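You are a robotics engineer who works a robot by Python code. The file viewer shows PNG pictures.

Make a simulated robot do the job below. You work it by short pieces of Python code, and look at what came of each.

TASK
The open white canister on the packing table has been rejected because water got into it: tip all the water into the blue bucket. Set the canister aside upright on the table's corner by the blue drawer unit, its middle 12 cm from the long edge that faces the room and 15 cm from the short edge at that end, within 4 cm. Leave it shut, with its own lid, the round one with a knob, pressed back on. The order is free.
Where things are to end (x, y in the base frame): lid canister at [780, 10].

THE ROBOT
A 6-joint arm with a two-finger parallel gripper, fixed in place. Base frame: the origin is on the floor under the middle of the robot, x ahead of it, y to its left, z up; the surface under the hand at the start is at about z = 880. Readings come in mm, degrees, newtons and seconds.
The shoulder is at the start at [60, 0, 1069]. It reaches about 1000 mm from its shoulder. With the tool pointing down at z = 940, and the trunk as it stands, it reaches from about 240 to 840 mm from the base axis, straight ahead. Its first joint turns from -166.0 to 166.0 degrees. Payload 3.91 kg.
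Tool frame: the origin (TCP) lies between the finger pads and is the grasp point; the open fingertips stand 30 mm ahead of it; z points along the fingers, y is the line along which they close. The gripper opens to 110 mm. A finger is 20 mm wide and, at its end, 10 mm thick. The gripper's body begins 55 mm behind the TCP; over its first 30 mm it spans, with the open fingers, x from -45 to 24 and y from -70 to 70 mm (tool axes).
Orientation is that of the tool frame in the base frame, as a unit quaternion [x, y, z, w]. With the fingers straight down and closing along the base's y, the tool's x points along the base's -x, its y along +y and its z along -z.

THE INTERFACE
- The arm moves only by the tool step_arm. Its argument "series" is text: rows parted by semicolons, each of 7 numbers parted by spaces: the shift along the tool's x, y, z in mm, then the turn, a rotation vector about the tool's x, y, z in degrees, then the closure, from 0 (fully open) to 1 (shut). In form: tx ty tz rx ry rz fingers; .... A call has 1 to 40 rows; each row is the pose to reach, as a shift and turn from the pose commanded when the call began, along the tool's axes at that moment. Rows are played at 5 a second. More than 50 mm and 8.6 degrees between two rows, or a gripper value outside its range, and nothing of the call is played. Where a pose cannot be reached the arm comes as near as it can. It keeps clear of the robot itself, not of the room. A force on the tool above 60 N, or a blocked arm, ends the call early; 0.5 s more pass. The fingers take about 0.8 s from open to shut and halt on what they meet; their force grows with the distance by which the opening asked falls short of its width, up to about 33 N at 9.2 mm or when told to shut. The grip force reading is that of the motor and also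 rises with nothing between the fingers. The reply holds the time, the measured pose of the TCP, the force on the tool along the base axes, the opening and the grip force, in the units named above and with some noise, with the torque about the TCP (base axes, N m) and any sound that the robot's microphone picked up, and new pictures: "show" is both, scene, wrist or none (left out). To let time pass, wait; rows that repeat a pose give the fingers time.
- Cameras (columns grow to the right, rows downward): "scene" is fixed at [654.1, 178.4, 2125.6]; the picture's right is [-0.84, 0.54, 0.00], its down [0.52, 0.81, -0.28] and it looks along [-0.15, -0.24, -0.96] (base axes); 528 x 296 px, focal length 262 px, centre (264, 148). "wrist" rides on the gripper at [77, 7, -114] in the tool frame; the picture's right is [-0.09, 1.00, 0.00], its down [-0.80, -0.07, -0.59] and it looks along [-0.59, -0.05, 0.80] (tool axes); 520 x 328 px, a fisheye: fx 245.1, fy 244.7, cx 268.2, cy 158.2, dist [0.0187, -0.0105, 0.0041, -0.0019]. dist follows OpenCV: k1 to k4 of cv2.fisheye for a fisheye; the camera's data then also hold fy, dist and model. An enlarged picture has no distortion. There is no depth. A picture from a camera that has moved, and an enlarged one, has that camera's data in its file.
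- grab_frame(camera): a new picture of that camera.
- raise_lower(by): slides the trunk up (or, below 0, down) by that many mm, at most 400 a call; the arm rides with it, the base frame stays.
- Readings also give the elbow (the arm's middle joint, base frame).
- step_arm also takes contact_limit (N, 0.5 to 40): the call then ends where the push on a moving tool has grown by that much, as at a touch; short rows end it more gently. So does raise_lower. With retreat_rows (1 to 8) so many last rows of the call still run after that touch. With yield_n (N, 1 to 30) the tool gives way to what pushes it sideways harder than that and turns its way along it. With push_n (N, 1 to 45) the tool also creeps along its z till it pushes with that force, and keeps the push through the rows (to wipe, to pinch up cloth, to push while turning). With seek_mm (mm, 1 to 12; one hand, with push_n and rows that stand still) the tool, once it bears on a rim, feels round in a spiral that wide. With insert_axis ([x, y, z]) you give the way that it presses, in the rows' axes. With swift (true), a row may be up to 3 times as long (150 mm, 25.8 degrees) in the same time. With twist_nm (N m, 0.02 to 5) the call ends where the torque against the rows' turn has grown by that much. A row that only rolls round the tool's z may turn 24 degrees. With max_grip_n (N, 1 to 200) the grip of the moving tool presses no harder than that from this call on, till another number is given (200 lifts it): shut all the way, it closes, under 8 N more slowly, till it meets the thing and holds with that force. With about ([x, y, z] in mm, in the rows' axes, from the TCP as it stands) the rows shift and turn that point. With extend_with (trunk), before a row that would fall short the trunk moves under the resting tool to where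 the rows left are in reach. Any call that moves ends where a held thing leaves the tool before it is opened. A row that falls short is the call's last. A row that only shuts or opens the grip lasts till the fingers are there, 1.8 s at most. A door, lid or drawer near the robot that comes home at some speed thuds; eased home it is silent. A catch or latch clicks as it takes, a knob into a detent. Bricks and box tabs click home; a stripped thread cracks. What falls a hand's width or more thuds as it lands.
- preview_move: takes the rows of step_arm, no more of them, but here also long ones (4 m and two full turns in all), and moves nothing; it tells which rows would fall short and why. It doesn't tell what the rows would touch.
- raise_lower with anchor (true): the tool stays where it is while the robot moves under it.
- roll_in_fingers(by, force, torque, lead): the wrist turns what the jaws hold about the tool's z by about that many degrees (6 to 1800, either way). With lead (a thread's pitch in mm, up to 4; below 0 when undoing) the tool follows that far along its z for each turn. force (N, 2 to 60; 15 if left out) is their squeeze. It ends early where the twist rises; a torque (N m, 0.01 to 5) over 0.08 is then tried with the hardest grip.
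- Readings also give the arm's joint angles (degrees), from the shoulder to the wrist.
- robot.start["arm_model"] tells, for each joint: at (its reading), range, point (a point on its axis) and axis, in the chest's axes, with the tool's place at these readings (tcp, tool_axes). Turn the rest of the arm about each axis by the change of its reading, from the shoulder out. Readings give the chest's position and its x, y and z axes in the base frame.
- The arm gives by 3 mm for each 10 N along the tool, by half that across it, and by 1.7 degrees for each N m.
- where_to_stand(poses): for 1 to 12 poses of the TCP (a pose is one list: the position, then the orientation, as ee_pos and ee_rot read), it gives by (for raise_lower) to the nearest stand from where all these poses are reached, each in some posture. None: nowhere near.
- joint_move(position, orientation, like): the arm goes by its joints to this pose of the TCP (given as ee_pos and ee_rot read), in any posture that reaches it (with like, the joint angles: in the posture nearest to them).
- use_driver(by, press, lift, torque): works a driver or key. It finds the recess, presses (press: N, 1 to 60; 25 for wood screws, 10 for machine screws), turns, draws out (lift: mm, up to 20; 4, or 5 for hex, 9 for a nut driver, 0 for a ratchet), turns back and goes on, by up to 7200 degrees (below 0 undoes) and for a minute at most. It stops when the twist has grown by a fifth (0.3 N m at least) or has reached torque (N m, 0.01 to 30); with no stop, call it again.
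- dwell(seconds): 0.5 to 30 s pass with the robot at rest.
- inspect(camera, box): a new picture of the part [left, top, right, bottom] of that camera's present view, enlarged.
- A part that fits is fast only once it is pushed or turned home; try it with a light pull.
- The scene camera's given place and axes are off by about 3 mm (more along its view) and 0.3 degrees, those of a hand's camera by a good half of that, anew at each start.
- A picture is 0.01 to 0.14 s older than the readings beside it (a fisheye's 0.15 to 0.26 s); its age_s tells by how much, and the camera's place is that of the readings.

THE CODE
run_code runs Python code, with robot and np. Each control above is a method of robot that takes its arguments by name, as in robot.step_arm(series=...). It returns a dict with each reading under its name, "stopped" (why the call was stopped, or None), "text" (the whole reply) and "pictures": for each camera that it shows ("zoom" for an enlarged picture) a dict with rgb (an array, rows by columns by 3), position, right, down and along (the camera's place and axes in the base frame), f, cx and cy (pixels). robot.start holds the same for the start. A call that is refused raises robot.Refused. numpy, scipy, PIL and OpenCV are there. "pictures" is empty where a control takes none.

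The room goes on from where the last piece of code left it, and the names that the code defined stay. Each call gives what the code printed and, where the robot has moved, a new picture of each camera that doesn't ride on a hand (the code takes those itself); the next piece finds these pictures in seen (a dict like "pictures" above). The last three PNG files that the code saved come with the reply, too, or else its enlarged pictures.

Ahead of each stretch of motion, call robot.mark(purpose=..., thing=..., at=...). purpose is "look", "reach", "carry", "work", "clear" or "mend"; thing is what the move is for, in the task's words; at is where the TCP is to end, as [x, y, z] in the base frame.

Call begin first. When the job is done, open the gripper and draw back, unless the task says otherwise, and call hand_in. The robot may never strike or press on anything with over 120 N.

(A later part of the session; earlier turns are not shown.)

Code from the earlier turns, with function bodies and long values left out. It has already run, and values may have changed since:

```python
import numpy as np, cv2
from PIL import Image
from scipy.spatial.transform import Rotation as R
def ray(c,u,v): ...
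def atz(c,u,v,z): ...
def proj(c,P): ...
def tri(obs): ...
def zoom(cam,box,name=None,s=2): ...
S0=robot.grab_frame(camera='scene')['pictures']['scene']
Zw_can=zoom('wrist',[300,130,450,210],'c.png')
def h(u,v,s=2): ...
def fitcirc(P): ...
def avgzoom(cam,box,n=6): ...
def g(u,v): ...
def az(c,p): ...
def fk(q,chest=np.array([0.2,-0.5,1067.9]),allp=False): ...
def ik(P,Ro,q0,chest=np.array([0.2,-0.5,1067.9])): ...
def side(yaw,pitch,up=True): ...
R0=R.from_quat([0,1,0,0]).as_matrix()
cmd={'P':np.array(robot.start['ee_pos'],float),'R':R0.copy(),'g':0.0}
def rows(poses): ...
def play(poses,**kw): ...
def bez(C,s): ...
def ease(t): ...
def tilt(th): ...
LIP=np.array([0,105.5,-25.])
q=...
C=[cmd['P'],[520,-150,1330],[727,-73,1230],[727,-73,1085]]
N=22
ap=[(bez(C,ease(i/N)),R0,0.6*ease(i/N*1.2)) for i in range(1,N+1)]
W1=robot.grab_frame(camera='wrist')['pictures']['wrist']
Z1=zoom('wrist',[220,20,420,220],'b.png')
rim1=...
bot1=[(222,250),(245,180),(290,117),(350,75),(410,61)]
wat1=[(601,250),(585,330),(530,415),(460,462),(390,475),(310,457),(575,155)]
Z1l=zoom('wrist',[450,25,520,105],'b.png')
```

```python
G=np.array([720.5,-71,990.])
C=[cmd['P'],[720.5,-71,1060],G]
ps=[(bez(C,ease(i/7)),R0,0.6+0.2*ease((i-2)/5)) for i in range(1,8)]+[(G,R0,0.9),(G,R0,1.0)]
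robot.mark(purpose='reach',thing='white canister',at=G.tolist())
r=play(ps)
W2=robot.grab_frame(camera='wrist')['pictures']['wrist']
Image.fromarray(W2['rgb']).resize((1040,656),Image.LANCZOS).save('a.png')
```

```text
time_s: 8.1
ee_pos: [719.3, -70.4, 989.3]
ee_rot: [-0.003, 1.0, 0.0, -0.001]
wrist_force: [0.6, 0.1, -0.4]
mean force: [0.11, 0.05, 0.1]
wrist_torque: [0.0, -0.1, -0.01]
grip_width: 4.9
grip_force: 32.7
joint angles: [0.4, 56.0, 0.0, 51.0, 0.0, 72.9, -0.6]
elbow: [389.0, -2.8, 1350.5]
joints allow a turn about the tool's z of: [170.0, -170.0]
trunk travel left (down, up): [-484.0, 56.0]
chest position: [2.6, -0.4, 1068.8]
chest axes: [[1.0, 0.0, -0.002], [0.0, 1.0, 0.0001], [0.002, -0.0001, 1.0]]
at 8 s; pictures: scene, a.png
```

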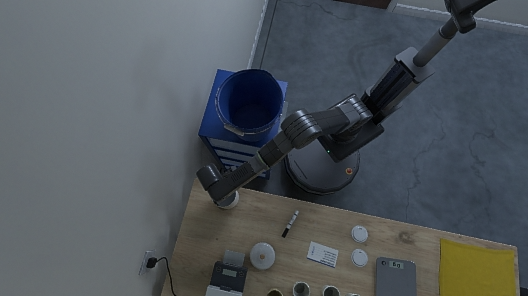

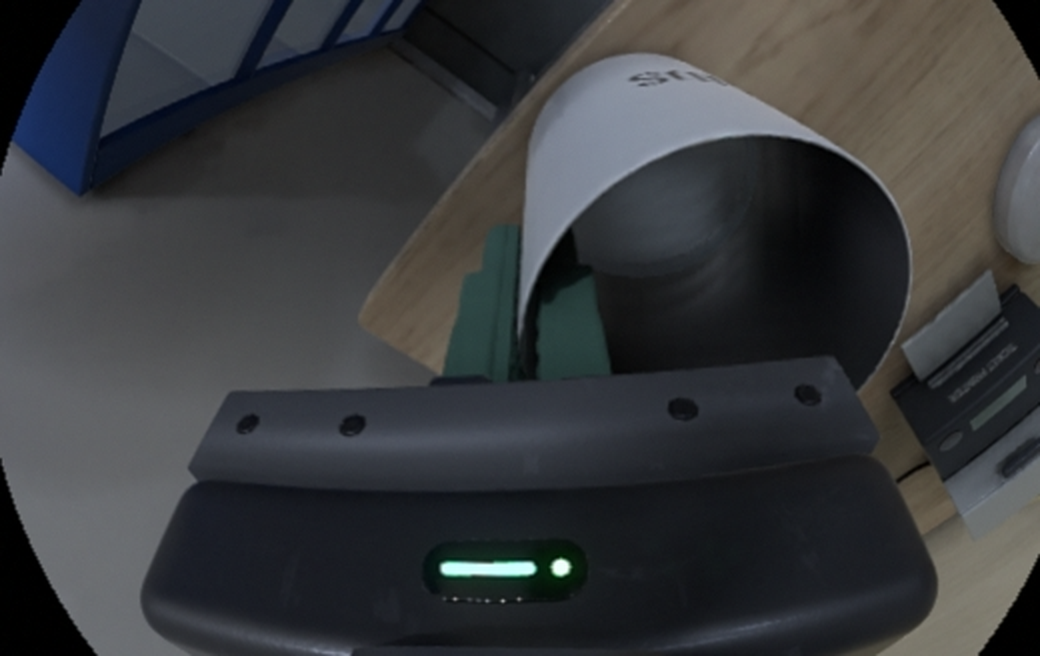

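```python
robot.mark(purpose='carry',thing='white canister',at=[420,-372,1315])
C=[cmd['P'],[720,-71,1090],[690,-80,1170]]
r=play([(bez(C,ease(i/11)),R0,1.0) for i in range(1,12)])
W3=robot.grab_frame(camera='wrist')['pictures']['wrist']
Image.fromarray(W3['rgb']).resize((1040,656),Image.LANCZOS).save('a.png')
```

```text
time_s: 10.7
ee_pos: [689.5, -78.3, 1171.3]
ee_rot: [0.001, 1.0, -0.001, 0.0]
wrist_force: [-0.6, 0.2, -3.6]
wrist_torque: [-0.22, 0.02, 0.0]
grip_width: 4.9
grip_force: 32.8
joint angles: [1.1, 44.5, 0.0, 42.8, -0.2, 92.6, -0.9]
elbow: [327.0, -4.9, 1409.6]
joints allow a turn about the tool's z of: [170.0, -170.0]
trunk travel left (down, up): [-484.0, 56.0]
chest position: [2.5, -0.5, 1068.8]
chest axes: [[1.0, 0.0, -0.0019], [0.0, 1.0, 0.0001], [0.0019, -0.0001, 1.0]]
at 11 s; pictures: scene, a.png
```

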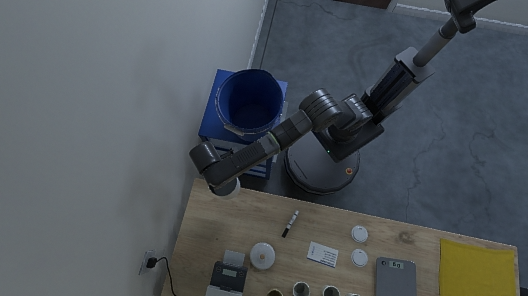

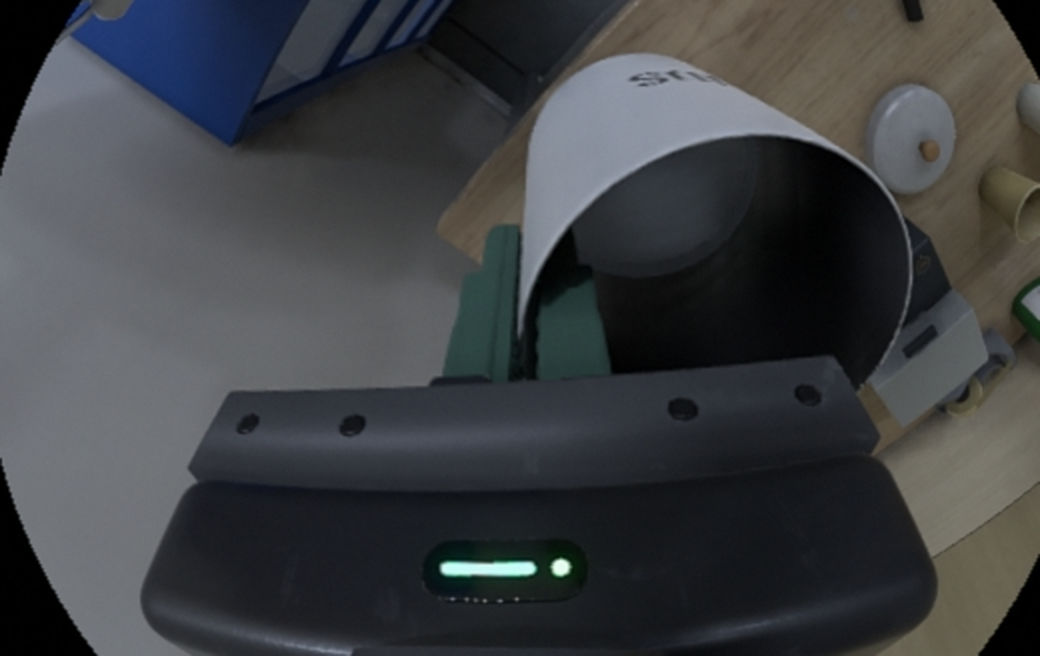

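```python
B=np.array([420,-277.]);BZ=1135
aa=np.linspace(0,2*np.pi,36,endpoint=False)
canpts=np.array([[53.5*np.cos(a),52.5+53.5*np.sin(a),z] for a in aa for z in np.linspace(-25,110,10)])
handpts=np.array([[x,y,z] for x in (-50,0,50,100) for y in (-75,0,75) for z in np.linspace(-55,-130,6)]+[[55*np.cos(a),55*np.sin(a),z] for a in aa for z in np.linspace(-130,-260,10)])
def clear(P,Ro):
    out=[]
    for pts in (canpts,handpts):
        Q=pts@Ro.T+P;rr=np.linalg.norm(Q[:,:2]-B,axis=1)
        dr=np.maximum(0,np.abs(rr-142)-14);dz=np.maximum(0,Q[:,2]-BZ);out.append(np.hypot(dr,dz).min())
    return np.array(out)
def pourpose(th,lz,ly=-292): Ro=tilt(th);return np.array([420,ly,lz])-Ro@LIP,Ro
E,_=pourpose(42,1262)
C=[cmd['P'],[650,-95,1310],[500,-290,1335],E];N=22
ps=[(bez(C,ease(i/N)),tilt(42*ease((i/N-0.4)/0.6)),1.0) for i in range(1,N+1)]
cl=np.array([clear(p[0],p[1]) for p in ps]);print(cl.T,E)
pv=robot.preview_move(series=rows(ps))['text'];print(pv)
if cl.min()>25 and 'every row' in pv:
    robot.mark(purpose='carry',thing='white canister',at=E.tolist())
    r=play(ps)
    W4=robot.grab_frame(camera='wrist')['pictures']['wrist']
    Image.fromarray(W4['rgb']).resize((1040,656),Image.LANCZOS).save('a.png')
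    zoom('scene',[170,30,330,150],'b.png')
```

```text
[[157.5 155.1 150.7 143.5 132.9 118.2  99.6  79.4  60.8  50.6  54.6  55.6  53.4  51.6  55.9  60.6  59.9  54.5  47.7  41.   36.1  34.3]
 [106.4 111.5 119.4 129.8 142.1 156.2 171.7 186.9 200.7 212.6 218.3 221.5 221.3 218.2 212.7 206.4 201.3 195.5 186.  178.4 173.5 171.8]] [ 420.  -387.1 1314. ]
every row is in reach
time_s: 16.1
ee_pos: [419.6, -386.4, 1314.6]
ee_rot: [0.001, 0.935, -0.356, -0.002]
wrist_force: [0.4, 1.1, -3.5]
wrist_torque: [0.01, 0.05, 0.0]
grip_width: 4.9
grip_force: 32.7
joint angles: [28.0, 16.6, 0.0, 76.2, -39.0, 69.8, -19.8]
elbow: [125.2, -36.6, 1496.4]
joints allow a turn about the tool's z of: [190.0, -150.0]
trunk travel left (down, up): [-484.0, 56.0]
chest position: [1.2, -1.5, 1067.8]
chest axes: [[1.0, 0.0, -0.0007], [0.0, 1.0, 0.0008], [0.0007, -0.0008, 1.0]]
at 16 s; pictures: scene, a.png, b.png
```

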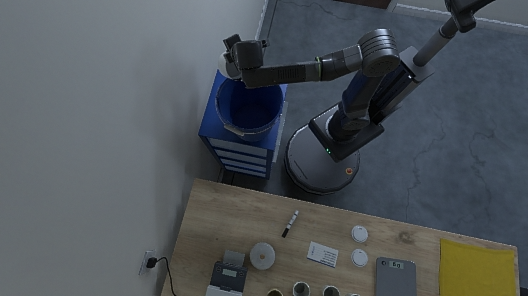

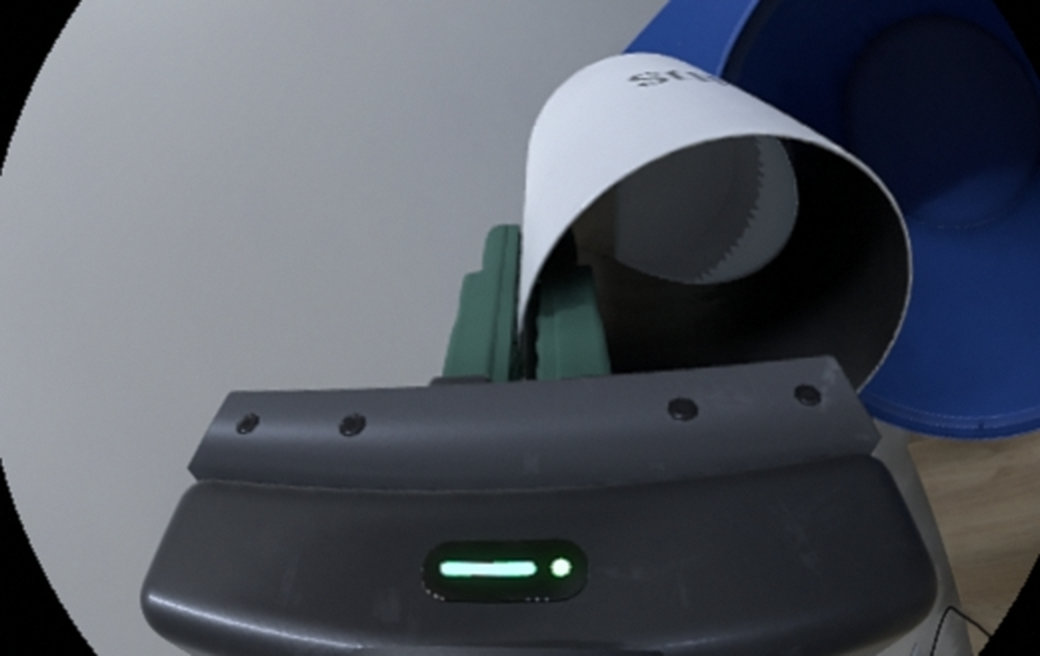

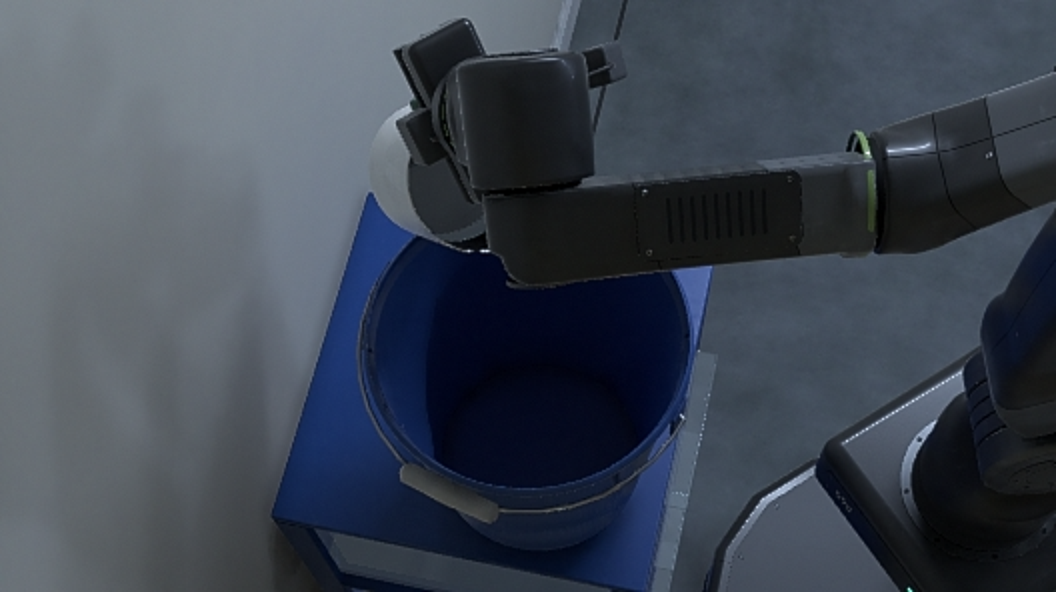

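```python
pp=[atz(W4,*h(*p),1133) for p in [(722,66),(753,5),(880,422),(950,437),(1030,432)]]
print(fitcirc(pp),[round(np.linalg.norm(p[:2]-B),1) for p in pp])
from scipy.interpolate import PchipInterpolator as PI
lzf=PI([42,55,70,80,90,100,112],[1262,1235,1202,1182,1175,1205,1245])
def foreclear(P,Ro,q):
    q,e=ik(P,Ro,q);_,_,pts=fk(q,allp=True)
    a=pts[5]-pts[4];a/=np.linalg.norm(a);b=np.cross(a,Ro[:,2]);b/=np.linalg.norm(b);c=np.cross(a,b)
    Q=np.array([pts[5]+a*s+b*t+c*u for s in np.linspace(-220,50,12) for t in (-95,95) for u in (-45,0,45)])
    rr=np.linalg.norm(Q[:,:2]-B,axis=1)
    return q,np.hypot(np.maximum(0,np.abs(rr-142)-14),np.maximum(0,Q[:,2]-BZ)).min()
q=np.array(r['joint angles'])
for th in [42,55,65,70,75,80,85,90,95,100,106,112]:
    P,Ro=pourpose(th,float(lzf(th)));q,fc=foreclear(P,Ro,q);print(th,P,q,clear(P,Ro),round(fc))
thf=PI([0,2,10,32,40],[42,45,67,87,95])
pour1=[(*pourpose(float(thf(i)),float(lzf(thf(i)))),1.0) for i in range(1,41)]
pour2=[(*pourpose(t,float(lzf(t))),1.0) for t in 95+17*ease(np.arange(1,9)/8)]
print(robot.preview_move(series=rows(pour1[1::2]+pour2))['text'])
```

```text
(array([ 425.1, -271.2]), np.float64(145.21999411228788), np.float64(0.6822859205715532)) [np.float64(137.7), np.float64(137.9), np.float64(151.4), np.float64(151.1), np.float64(153.3)]
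42 [ 420.  -387.1 1314. ] [ 28.2  16.8   0.   76.3 -39.1  69.2 -19.7] [ 34.3 171.8] 226
55 [ 420.  -373.  1307.1] [ 24.8  14.6   0.   87.7 -56.7  62.8  -3.9] [ 22.3 144.9] 188
65 [ 420.  -359.2 1297.9] [ 22.8  14.2   0.   96.  -71.7  61.6  10.3] [ 20.3 121.4] 144
70 [ 420.  -351.6 1292.6] [ 22.1  14.4   0.   99.7 -79.   62.5  17.5] [ 20.4 109.5] 121
75 [ 420.  -343.5 1286.1] [ 21.4  15.1   0.  103.1 -86.1  64.4  24.5] [20.3 97. ] 98
80 [ 420.  -334.9 1281.6] [ 20.7  16.    0.  106.  -92.3  67.2  30.6] [23.1 86.7] 77
85 [ 420.  -326.1 1280.1] [ 20.   16.9   0.  108.3 -97.6  70.8  35.7] [29.9 80. ] 57
90 [ 420.  -317.  1280.5] [  19.4   18.     0.   110.2 -102.3   74.8   39.8] [39.5 70.5] 39
95 [ 420.  -307.7 1293.3] [  18.8   18.1    0.   110.9 -105.9   78.8   41.4] [60.3 72.3] 35
100 [ 420.  -298.3 1313.2] [  18.3   17.7    0.   110.8 -109.4   82.3   41.5] [88.3 81.8] 38
106 [ 420.  -287.  1332.8] [  18.1   17.6    0.   111.  -113.7   86.4   41.8] [116.8  89.4] 39
112 [ 420.  -275.7 1352.2] [  18.2   17.5    0.   110.9 -118.2   90.3   41.9] [143.9  88.7] 41
every row is in reach
at 16 s; pictures: scene
```

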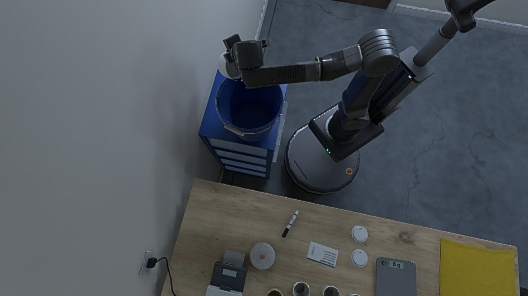

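```python
lzf=PI([42,55,70,80,90,100,112],[1262,1240,1208,1188,1181,1210,1250])
pour1=[(*pourpose(float(thf(i)),float(lzf(thf(i)))),1.0) for i in range(1,41)]
pour2=[(*pourpose(t,float(lzf(t))),1.0) for t in 95+17*ease(np.arange(1,9)/8)]
robot.mark(purpose='work',thing='water from the canister into the blue bucket',at=pour2[-1][0].tolist())
r=play(pour1,show='wrist')
Image.fromarray(r['pictures']['wrist']['rgb']).resize((1040,656),Image.LANCZOS).save('a.png')
if r['stopped'] is None:
    r=play(pour2)
    print(robot.dwell(seconds=2)['text'])
W5=robot.grab_frame(camera='wrist')['pictures']['wrist']
Image.fromarray(W5['rgb']).resize((1040,656),Image.LANCZOS).save('b.png')
zoom('scene',[170,30,330,150],'c.png');
```

```text
time_s: 24.5
ee_pos: [419.8, -307.3, 1299.3]
ee_rot: [0.0, -0.677, 0.736, 0.001]
wrist_force: [0.1, 0.5, -2.3]
wrist_torque: [0.13, 0.01, 0.0]
grip_width: 4.9
grip_force: 32.8
joint angles: [18.4, 17.5, 0.0, 110.4, -105.2, 78.8, 40.1]
elbow: [140.5, -26.0, 1491.2]
joints allow a turn about the tool's z of: [130.0, -210.0]
trunk travel left (down, up): [-484.0, 56.0]
chest position: [1.1, -1.1, 1067.8]
chest axes: [[1.0, 0.0, -0.0006], [0.0, 1.0, 0.0005], [0.0006, -0.0005, 1.0]]
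time_s: 27.0
ee_pos: [419.4, -274.3, 1358.9]
ee_rot: [-0.002, -0.56, 0.829, 0.0]
wrist_force: [0.3, 0.4, -2.8]
wrist_torque: [0.13, 0.02, 0.03]
grip_width: 4.9
grip_force: 32.7
joint angles: [17.8, 16.9, 0.0, 110.5, -118.0, 90.3, 40.9]
elbow: [133.8, -24.2, 1496.3]
joints allow a turn about the tool's z of: [130.0, -210.0]
trunk travel left (down, up): [-484.0, 56.0]
chest position: [1.1, -1.1, 1067.8]
chest axes: [[1.0, 0.0, -0.0006], [0.0, 1.0, 0.0005], [0.0006, -0.0005, 1.0]]
time_s: 29.0
ee_pos: [419.5, -274.3, 1358.8]
ee_rot: [-0.002, -0.56, 0.829, 0.0]
wrist_force: [0.1, 0.0, -1.6]
mean force: [-0.05, -0.01, -2.28]
wrist_torque: [0.16, -0.01, 0.0]
grip_width: 4.9
grip_force: 33.2
joint angles: [17.8, 16.9, 0.0, 110.5, -118.0, 90.2, 40.9]
elbow: [133.8, -24.2, 1496.3]
trunk travel left (down, up): [-484.0, 56.0]
chest position: [1.1, -1.1, 1067.8]
chest axes: [[1.0, 0.0, -0.0006], [0.0, 1.0, 0.0005], [0.0006, -0.0005, 1.0]]
at 29 s; pictures: scene, a.png, b.png, c.png
```

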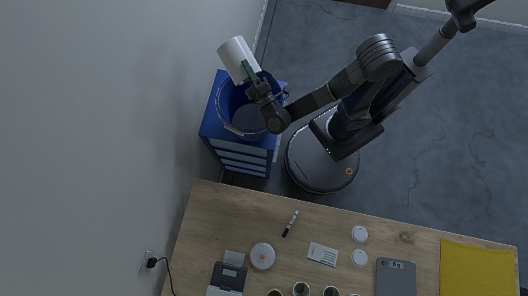

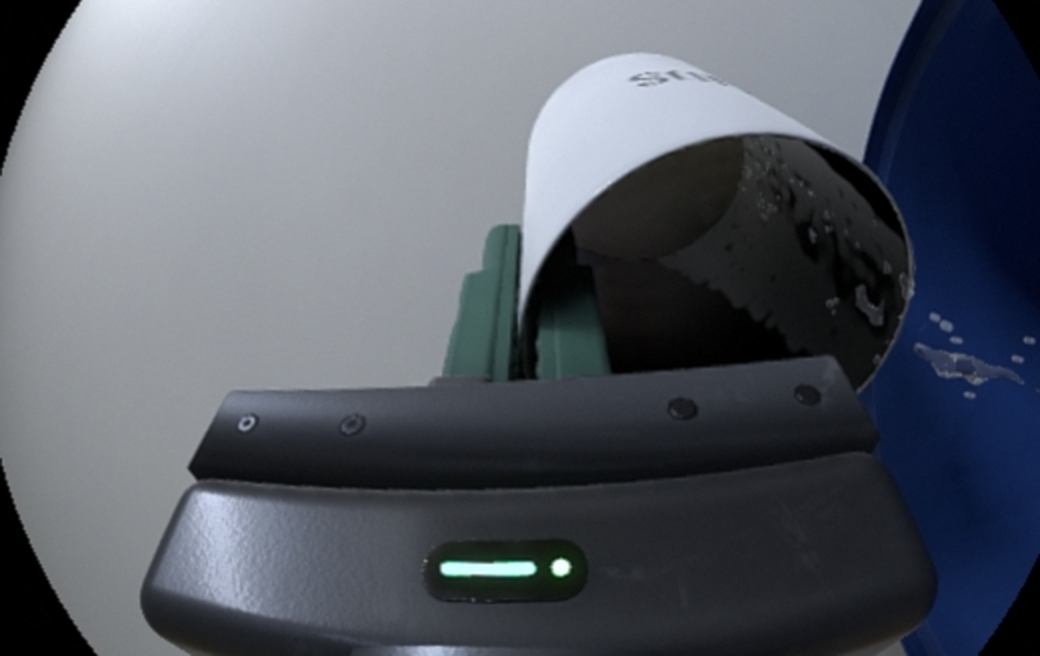

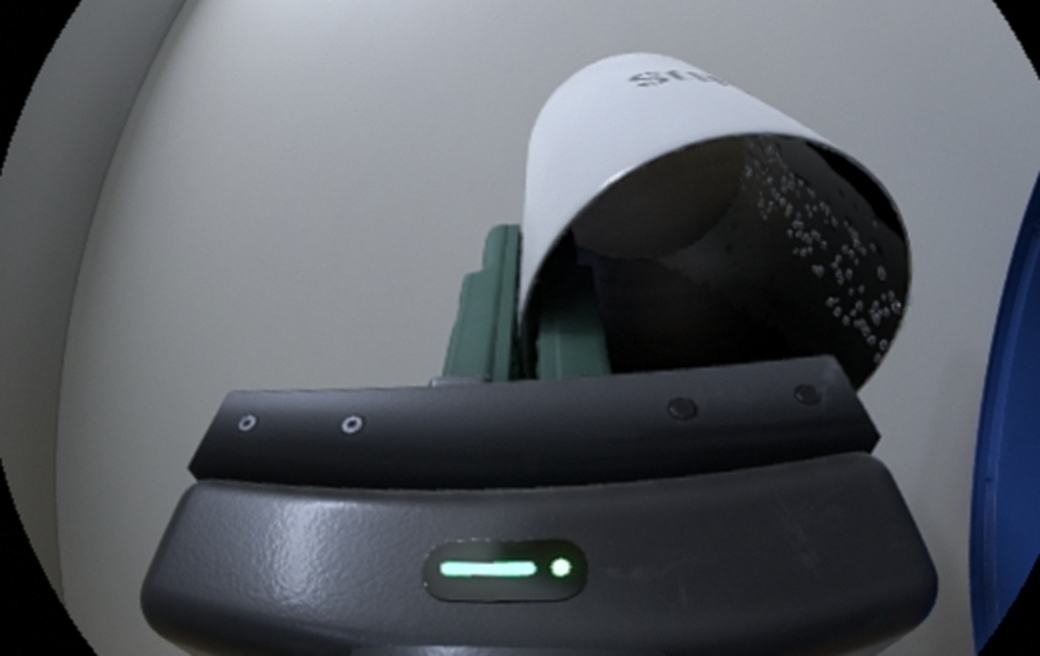

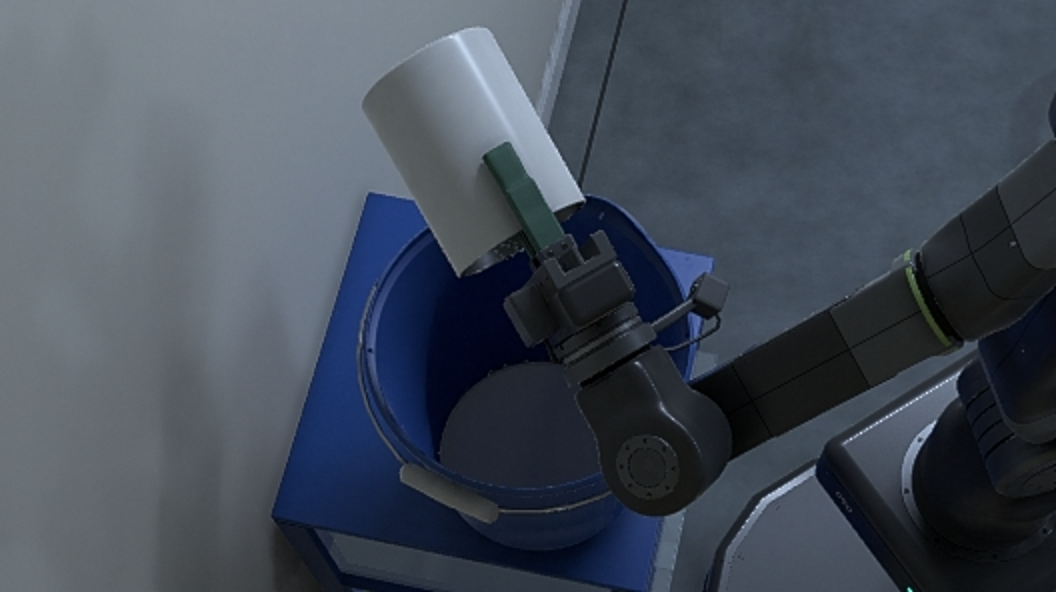

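```python
zoom('wrist',[340,55,500,205],'a.png');
```

```text
at 29 s; pictures: a.png
```

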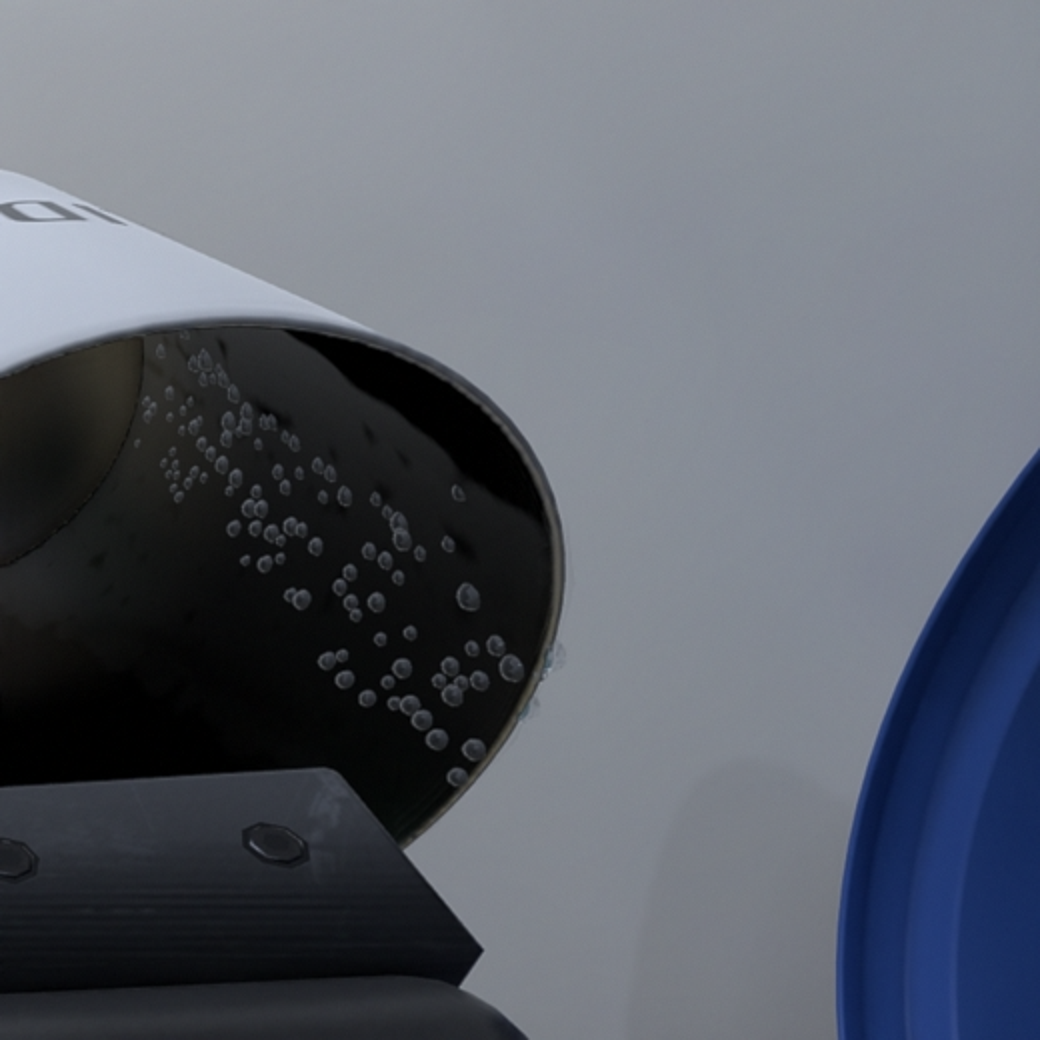

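```python
print(robot.dwell(seconds=2)['text'])
zoom('wrist',[340,55,500,205],'a.png');
```

```text
time_s: 31.0
ee_pos: [419.5, -274.3, 1358.8]
ee_rot: [-0.002, -0.56, 0.829, 0.0]
wrist_force: [0.6, 0.5, -2.9]
mean force: [-0.12, -0.08, -2.16]
wrist_torque: [0.17, 0.0, 0.01]
grip_width: 4.9
grip_force: 32.6
joint angles: [17.8, 16.9, 0.0, 110.5, -118.0, 90.2, 40.9]
elbow: [133.8, -24.2, 1496.3]
trunk travel left (down, up): [-484.0, 56.0]
chest position: [1.1, -1.1, 1067.8]
chest axes: [[1.0, 0.0, -0.0006], [0.0, 1.0, 0.0005], [0.0006, -0.0005, 1.0]]
at 31 s; pictures: scene, a.png
```

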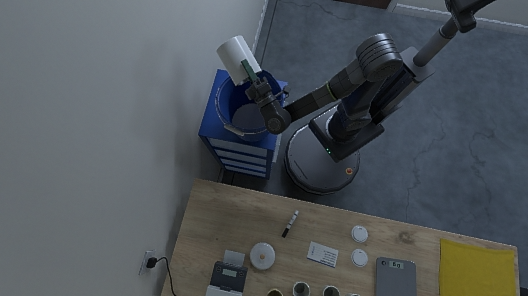

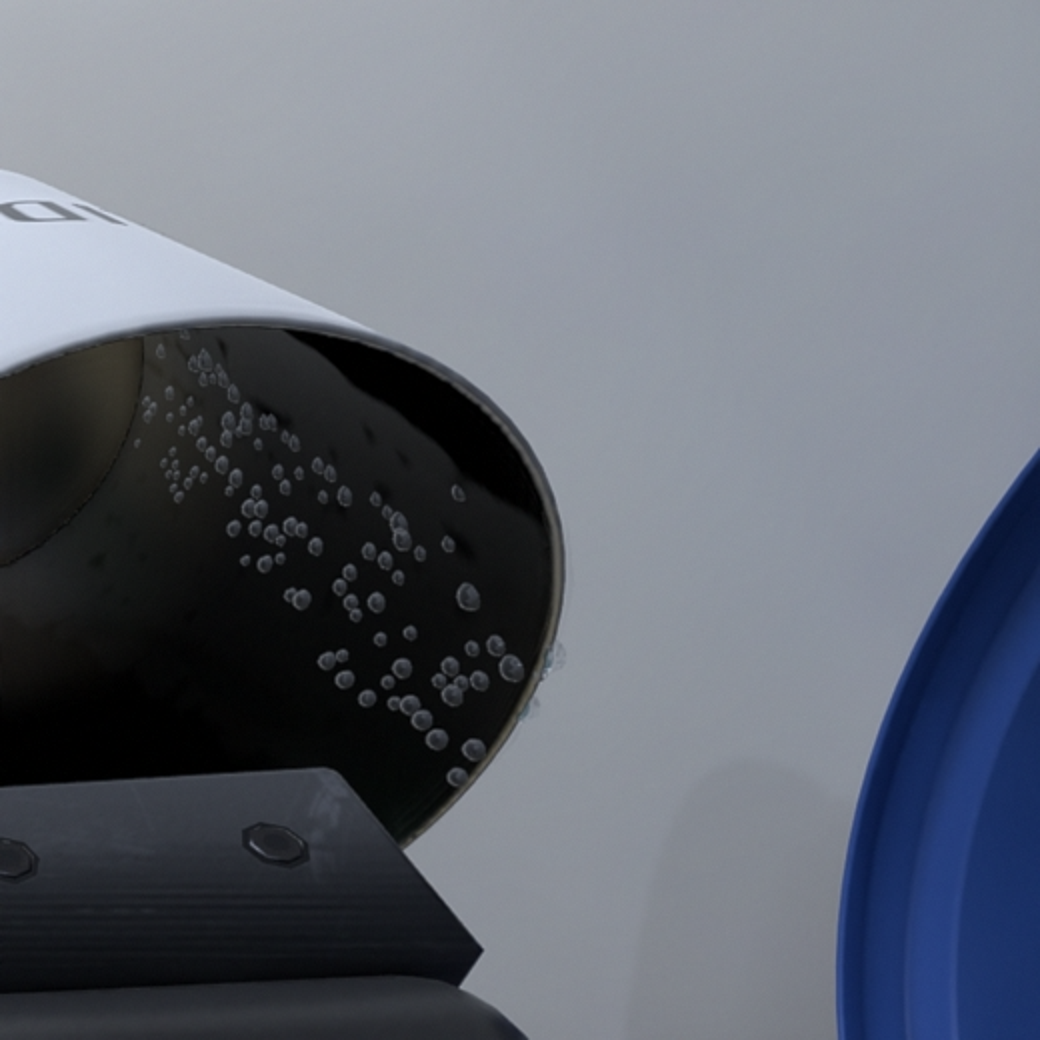

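```python
T=np.array([782.5,-44.5,990.])
C=[cmd['P'],[410,-420,1345],[600,-220,1370],[780,-50,1220],T+[0,0,10]];N=32
ps=[(bez(C,ease(i/N)),tilt(112*(1-ease(i/N/0.72))),1.0) for i in range(1,N+1)]
q=np.array(r['joint angles']);out=[]
for P,Ro,_ in ps:
    q,fc=foreclear(P,Ro,q);out.append(np.r_[clear(P,Ro),fc]);print(P,P+Ro@LIP,round(np.degrees(np.arccos(-Ro[2,2]))),out[-1],q)
print(max(np.linalg.norm(a[0]-b[0]) for a,b in zip(ps[1:],ps)))
print(robot.preview_move(series=rows(ps))['text'])
```

```text
[ 419.9 -277.3 1357. ] [ 419.9 -292.5 1249.7] 111 [147.4  94.9  47.6] [  18.2   16.9    0.   110.3 -117.8   89.3   40.8]
[ 419.7 -281.9 1356.7] [ 419.7 -293.8 1248.9] 110 [144.3  99.9  51.8] [  18.4   16.5    0.   109.8 -116.5   87.7   40.1]
[ 419.7 -288.7 1356.1] [ 419.7 -295.2 1247.9] 107 [139.3 108.4  58.9] [  18.6   15.9    0.   109.  -114.4   85.1   38.7]
[ 420.4 -296.8 1355.4] [ 420.4 -296.2 1247. ] 103 [133.3 118.   70.2] [  18.7   15.2    0.   107.8 -111.3   82.    36.6]
[ 422.3 -305.1 1354.7] [ 422.3 -295.9 1246.7] 98 [126.  126.4  86.5] [  18.7   14.5    0.   106.  -107.1   78.5   33.6]
[ 425.9 -312.5 1353.9] [ 425.9 -293.4 1247.2] 93 [117.7 136.9 104.5] [  18.4   14.     0.   103.6 -101.6   75.3   29.6]
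[ 431.6 -318.1 1353.1] [ 431.6 -288.1 1248.9] 87 [106.9 149.  126. ] [ 17.8  13.8   0.  100.5 -94.9  72.6  24.6]
[ 439.9 -321.  1352. ] [ 439.9 -279.6 1251.8] 81 [ 94.9 158.1 144.8] [ 16.9  14.    0.   96.7 -87.1  71.1  18.8]
[ 450.9 -320.6 1350.4] [ 450.9 -267.6 1255.8] 74 [ 83.4 163.8 166.2] [ 15.7  14.7   0.   92.  -78.5  70.8  12.5]
[ 464.9 -316.4 1348.2] [ 464.9 -252.2 1260.8] 67 [ 74.9 167.5 187. ] [ 14.5  15.9   0.   86.6 -69.6  72.    6.3]
[ 481.8 -308.4 1345. ] [ 481.8 -233.7 1266.4] 60 [ 68.4 172.9 204.1] [ 13.2  17.7   0.   80.5 -60.8  74.5   0.6]
[ 501.3 -296.5 1340.4] [ 501.3 -212.5 1271.9] 53 [ 60.  179.4 219.4] [ 12.   20.    0.   74.1 -52.5  78.   -4.1]
[ 523.2 -281.2 1334.1] [ 523.2 -189.2 1276.8] 45 [ 49.1 184.5 232. ] [ 10.8  22.7   0.   67.5 -44.7  82.2  -7.5]
[ 546.9 -262.9 1325.8] [ 546.9 -164.5 1280.3] 38 [ 38.8 187.7 241.6] [  9.8  25.9   0.   60.9 -37.6  86.5  -9.7]
[ 571.9 -242.2 1315.3] [ 571.9 -139.2 1281.7] 31 [ 31.7 188.2 248.5] [  8.8  29.3   0.   54.5 -31.   90.8 -10.7]
[ 597.7 -220.  1302.3] [ 597.7 -113.8 1280.4] 25 [ 31.8 185.9 254.3] [  7.8  32.8   0.   48.5 -24.8  94.6 -10.7]
[ 623.4 -197.  1286.8] [ 623.4  -89.1 1276. ] 19 [ 37.1 184.2 259. ] [  6.9  36.5   0.   43.1 -19.1  97.6  -9.9]
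[ 648.5 -174.  1268.9] [ 648.5  -65.5 1268.1] 14 [ 56.7 184.3 255.3] [  6.   40.    0.   38.4 -13.8  99.8  -8.6]
[ 672.3 -151.7 1248.6] [ 672.3  -43.6 1256.5] 9 [ 89.4 174.3 233.4] [  5.1  43.5   0.   34.4  -9.2 101.1  -7. ]
[ 694.4 -130.8 1226.3] [ 694.4  -23.5 1241.3] 5 [123.5 156.8 210.8] [  4.2  46.8   0.   31.3  -5.4 101.5  -5.3]
[ 714.2 -111.9 1202.3] [ 714.2   -5.4 1222.7] 2 [153.7 138.7 188.4] [  3.3  49.8   0.   29.   -2.5 101.   -3.8]
[ 731.4  -95.3 1177.2] [ 731.4   10.5 1201. ] 1 [179.5 127.2 168.1] [ 2.4 52.6  0.  27.5 -0.6 99.8 -2.5]
[ 745.8  -81.2 1151.5] [ 745.8   24.3 1176.5] 0 [200.2 123.  151. ] [ 1.4 55.   0.  26.9  0.  98.1 -1.4]
[ 757.5  -69.8 1125.8] [ 757.5   35.7 1150.8] 0 [216.4 124.6 136.9] [ 0.4 57.2  0.  26.8  0.  96.  -0.4]
[ 766.5  -61.  1100.9] [ 766.5   44.5 1125.9] 0 [228.9 129.7 124.8] [-0.3 59.1  0.  27.1  0.  93.8  0.3]
[ 773.   -54.5 1077.3] [ 773.    51.  1102.3] 0 [238.  136.9 114.6] [-0.8 60.7  0.  27.7  0.  91.6  0.8]
[ 777.4  -50.  1055.8] [ 777.4   55.5 1080.8] 0 [244.3 143.  106.1] [-1.2 62.   0.  28.5  0.  89.5  1.2]
[ 780.2  -47.2 1037. ] [ 780.2   58.3 1062. ] 0 [248.1 146.7  99.2] [-1.4 63.1  0.  29.3  0.  87.6  1.4]
[ 781.6  -45.6 1021.5] [ 781.6   59.9 1046.5] 0 [250.3 148.8  93.9] [-1.5 63.9  0.  30.2  0.  85.9  1.5]
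[ 782.3  -44.9 1009.8] [ 782.3   60.6 1034.8] 0 [251.2 149.7  90.1] [-1.6 64.5  0.  30.9  0.  84.6  1.6]
[ 782.5  -44.6 1002.5] [ 782.5   60.9 1027.5] 0 [251.6 150.1  87.8] [-1.6 64.8  0.  31.3  0.  83.8  1.6]
[ 782.5  -44.5 1000. ] [ 782.5   61.  1025. ] 0 [251.7 150.1  87. ] [-1.6 65.   0.  31.5  0.  83.5  1.6]
38.503824831498385
every row is in reach
at 31 s; pictures: scene
```

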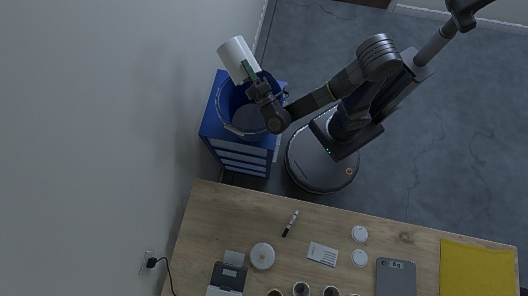

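```python
robot.mark(purpose='carry',thing='white canister',at=T.tolist())
r=play(ps)
if r['stopped'] is None:
    r=play([(T+[0,0,d],R0,1.0) for d in (7,4.5,2.5,1,0,-0.7)],contact_limit=5)
W6=robot.grab_frame(camera='wrist')['pictures']['wrist']
Image.fromarray(W6['rgb']).resize((1040,656),Image.LANCZOS).save('a.png')
```

```text
time_s: 38.5
ee_pos: [781.7, -44.3, 999.2]
ee_rot: [0.0, 1.0, -0.001, 0.0]
wrist_force: [-0.1, -0.8, -1.8]
wrist_torque: [-0.12, 0.01, 0.0]
grip_width: 4.9
grip_force: 33.5
joint angles: [-1.7, 64.4, 0.0, 32.5, -0.1, 82.9, 1.7]
elbow: [426.3, 6.7, 1303.2]
joints allow a turn about the tool's z of: [170.0, -170.0]
trunk travel left (down, up): [-484.0, 56.0]
chest position: [2.3, -0.5, 1068.8]
chest axes: [[1.0, 0.0, -0.0024], [0.0, 1.0, 0.0], [0.0024, 0.0, 1.0]]
time_s: 40.1
ee_pos: [780.4, -43.9, 990.0]
ee_rot: [0.0, 1.0, 0.0, 0.001]
wrist_force: [-1.4, -0.7, -0.7]
wrist_torque: [-0.05, -0.08, 0.01]
grip_width: 4.9
grip_force: 32.6
joint angles: [-1.7, 64.7, 0.0, 33.3, 0.0, 81.8, 1.7]
elbow: [426.5, 9.7, 1295.1]
joints allow a turn about the tool's z of: [170.0, -170.0]
trunk travel left (down, up): [-484.0, 56.0]
chest position: [2.2, -0.5, 1068.8]
chest axes: [[1.0, 0.0, -0.0023], [0.0, 1.0, 0.0], [0.0023, 0.0, 1.0]]
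at 40 s; pictures: scene, a.png
```

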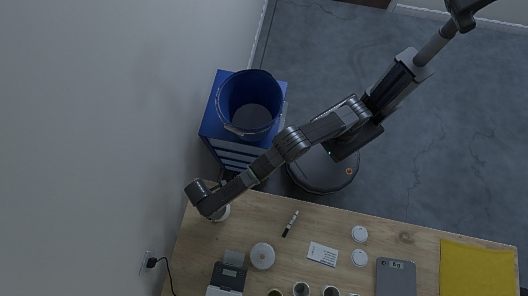

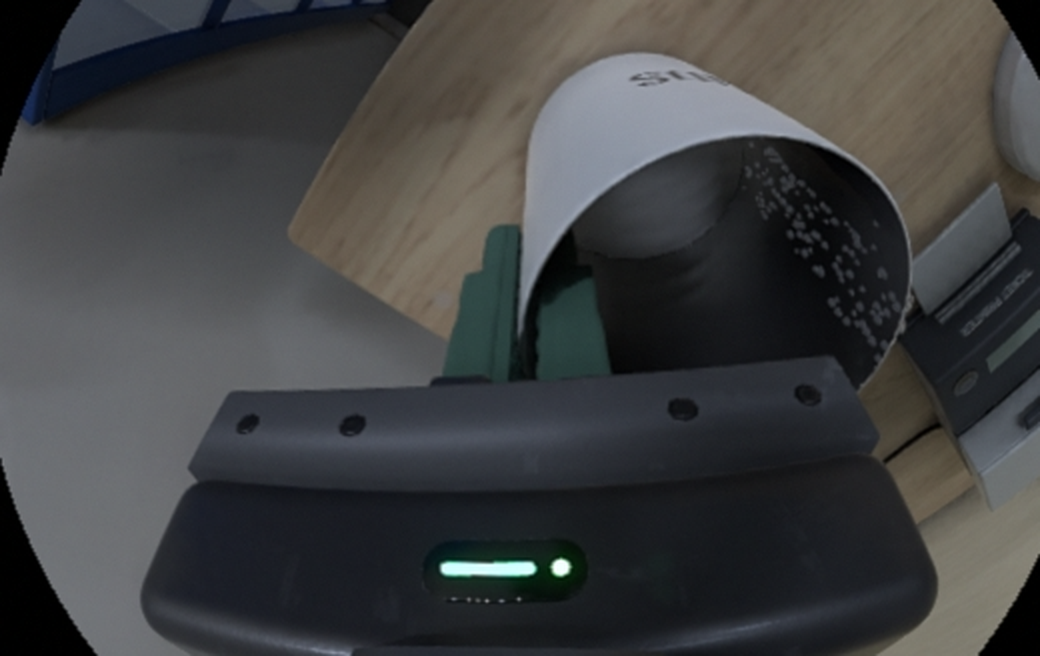

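```python
U=np.array([778,-38,1072.])
robot.mark(purpose='clear',thing='white canister',at=U.tolist())
C=[cmd['P'],[782.5,-44.5,1045],U]
r=play([(cmd['P'],R0,0.6)]+[(bez(C,ease(i/6)),R0,0.6) for i in range(1,7)])
W7=robot.grab_frame(camera='wrist')['pictures']['wrist']
Z7=zoom('wrist',[220,20,420,220],'a.png')
Z7l=zoom('wrist',[440,0,520,80],'b.png')
print(tri([(Z1l,*h(640,889)),(W3,*h(930,151)),(Zw_can,*h(785,505))]))
```

```text
time_s: 42.2
ee_pos: [777.4, -36.9, 1072.2]
ee_rot: [0.0, 1.0, 0.0, 0.001]
wrist_force: [-0.1, -1.0, 0.7]
wrist_torque: [0.02, 0.03, 0.0]
grip_width: 43.8
grip_force: 0.0
joint angles: [-2.3, 60.8, 0.0, 27.9, 0.0, 91.1, 2.3]
elbow: [412.0, 16.4, 1322.1]
joints allow a turn about the tool's z of: [170.0, -170.0]
trunk travel left (down, up): [-484.0, 56.0]
chest position: [2.0, -0.5, 1068.8]
chest axes: [[1.0, 0.0, -0.0021], [0.0, 1.0, 0.0], [0.0021, 0.0, 1.0]]
(array([721.9, 282.9, 920.7]), [np.float64(0.8071677116497122), np.float64(1.076140855933624), np.float64(0.3700705967102757)])
at 42 s; pictures: scene, a.png, b.png
```

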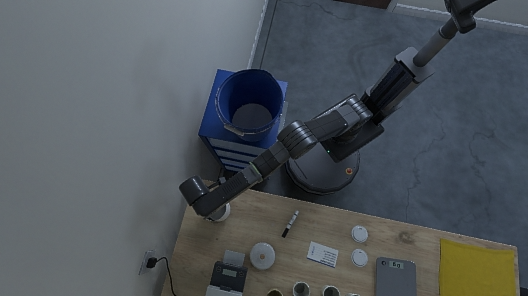

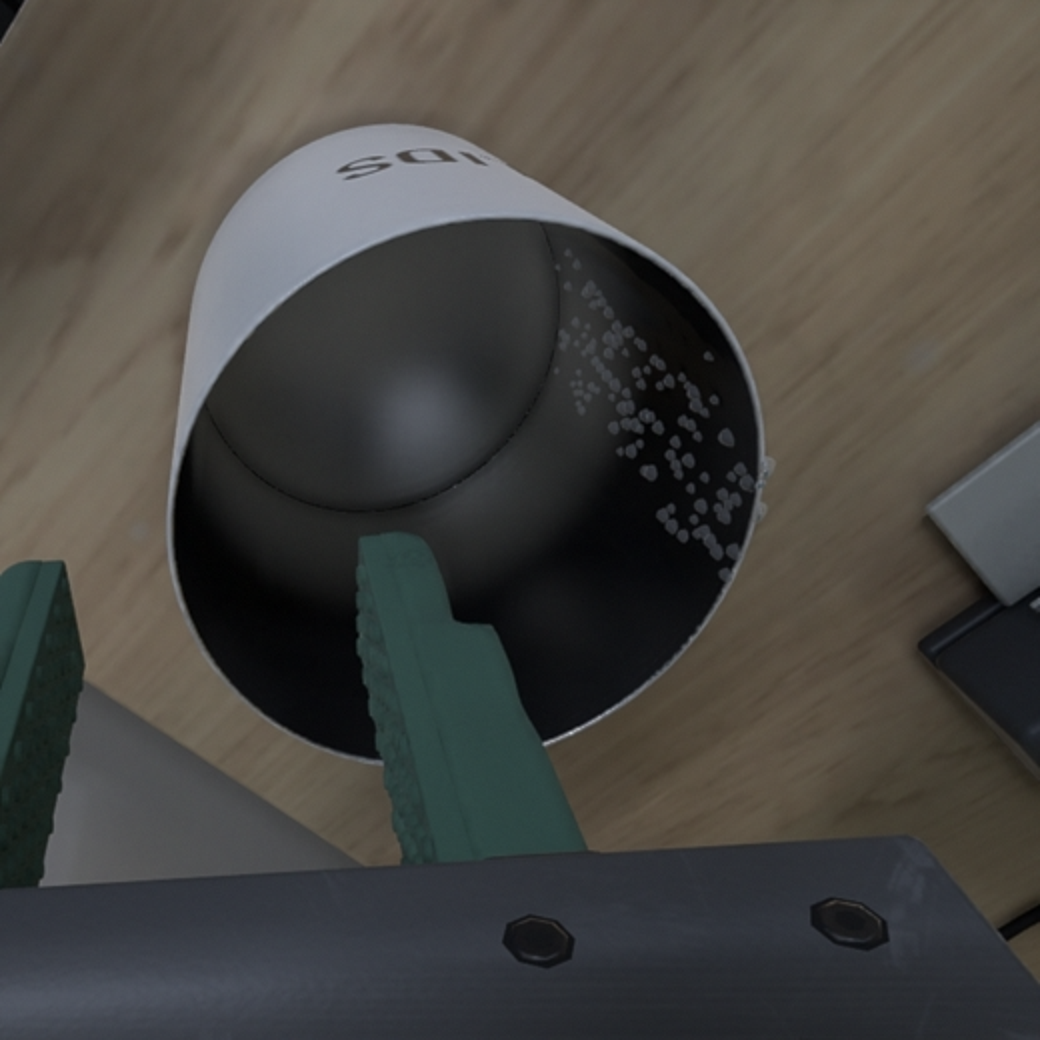

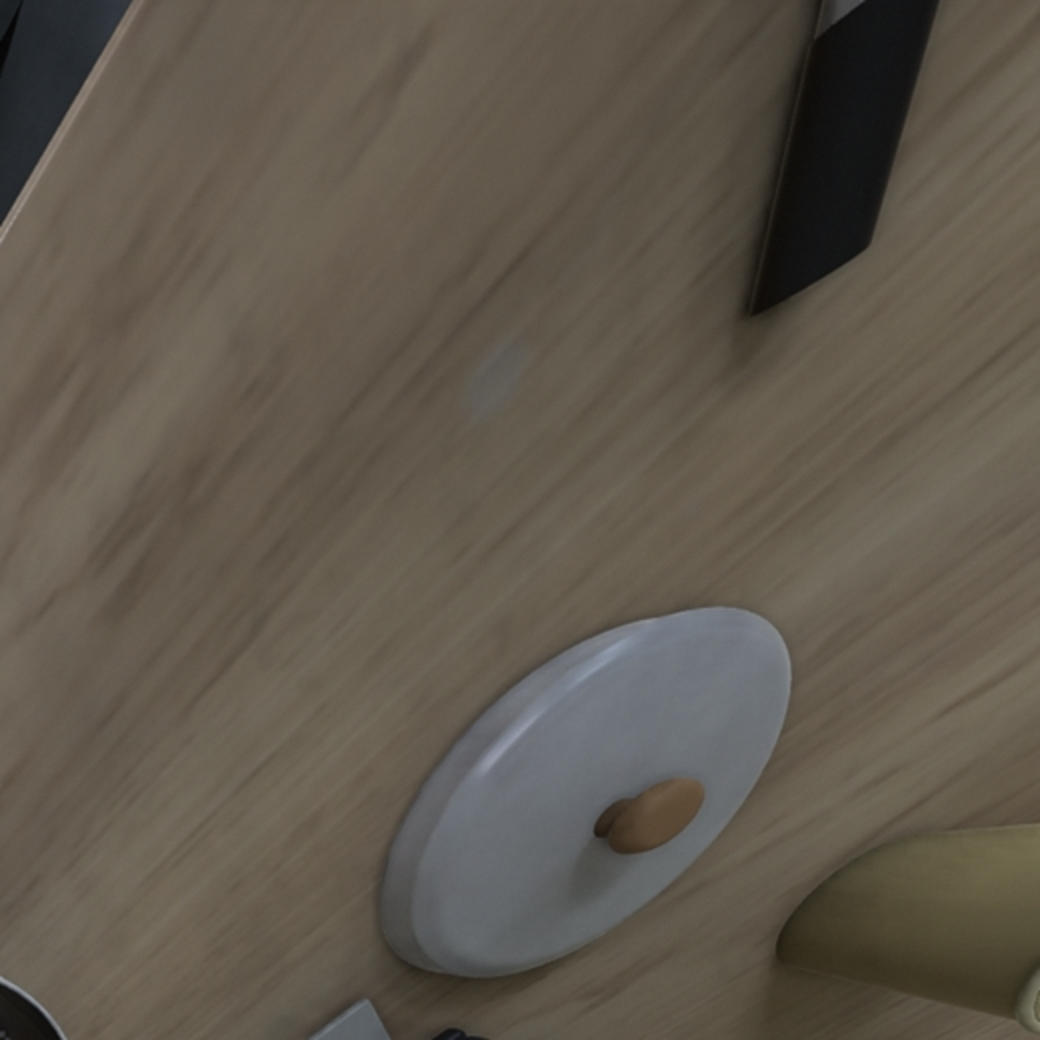

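```python
rim7=[(167,530),(182,612),(225,684),(290,737),(375,764),(550,744),(640,692),(715,610),(765,430),(744,350),(690,279),(620,234),(400,233),(280,298)]
for z in [1013,1014.5,1016]: print(z,fitcirc([atz(Z7,*h(*p),z) for p in rim7]))
K,e=tri([(Z1l,*h(640,889)),(W3,*h(930,151)),(Zw_can,*h(785,505)),(Z7l,*h(656,816))]);print(K,e)
def zon(c,p,xy):
    d=ray(c,*h(*p));t=((xy-c['position'][:2])@d[:2])/(d[:2]@d[:2]);return c['position']+t*d
print('knob foot',zon(Z7l,(619,818),K[:2]))
A=np.array([721.5,284,985.])
C=[cmd['P'],[755,100,1090],[721.5,284,1080],A];N=14
robot.mark(purpose='reach',thing='round lid with a knob',at=[721.5,284,936])
r=play([(bez(C,ease(i/N)),R0,0.6) for i in range(1,N+1)])
W8=robot.grab_frame(camera='wrist')['pictures']['wrist']
Z8=zoom('wrist',[180,15,350,185],'a.png')
Zs2=zoom('scene',[174,186,262,236],'b.png')
```

```text
1013 (array([784.7,   7.5]), np.float64(55.037676699195195), np.float64(0.141413333282974))
1014.5 (array([784. ,   7.2]), np.float64(54.5667325175124), np.float64(0.14020329335166867))
1016 (array([783.3,   6.8]), np.float64(54.09578833581988), np.float64(0.1389932534203476))
[721.3 282.2 922.4] [np.float64(0.7697226154668361), np.float64(1.732680186621594), np.float64(0.6362509492076893), np.float64(2.224112704196395)]
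knob foot [721.2 282.2 914.3]
time_s: 45.9
ee_pos: [720.0, 286.8, 987.1]
ee_rot: [0.0, 1.0, -0.001, 0.0]
wrist_force: [0.5, -0.1, -0.8]
wrist_torque: [0.0, 0.02, 0.01]
grip_width: 43.8
grip_force: 0.0
joint angles: [-28.6, 64.5, 0.0, 34.5, -0.1, 80.9, 28.6]
elbow: [383.4, 173.9, 1301.5]
joints allow a turn about the tool's z of: [140.0, -200.0]
trunk travel left (down, up): [-484.0, 56.0]
chest position: [1.4, 1.9, 1069.1]
chest axes: [[1.0, 0.0, -0.0019], [0.0, 1.0, -0.0012], [0.0019, 0.0012, 1.0]]
at 46 s; pictures: scene, a.png, b.png
```

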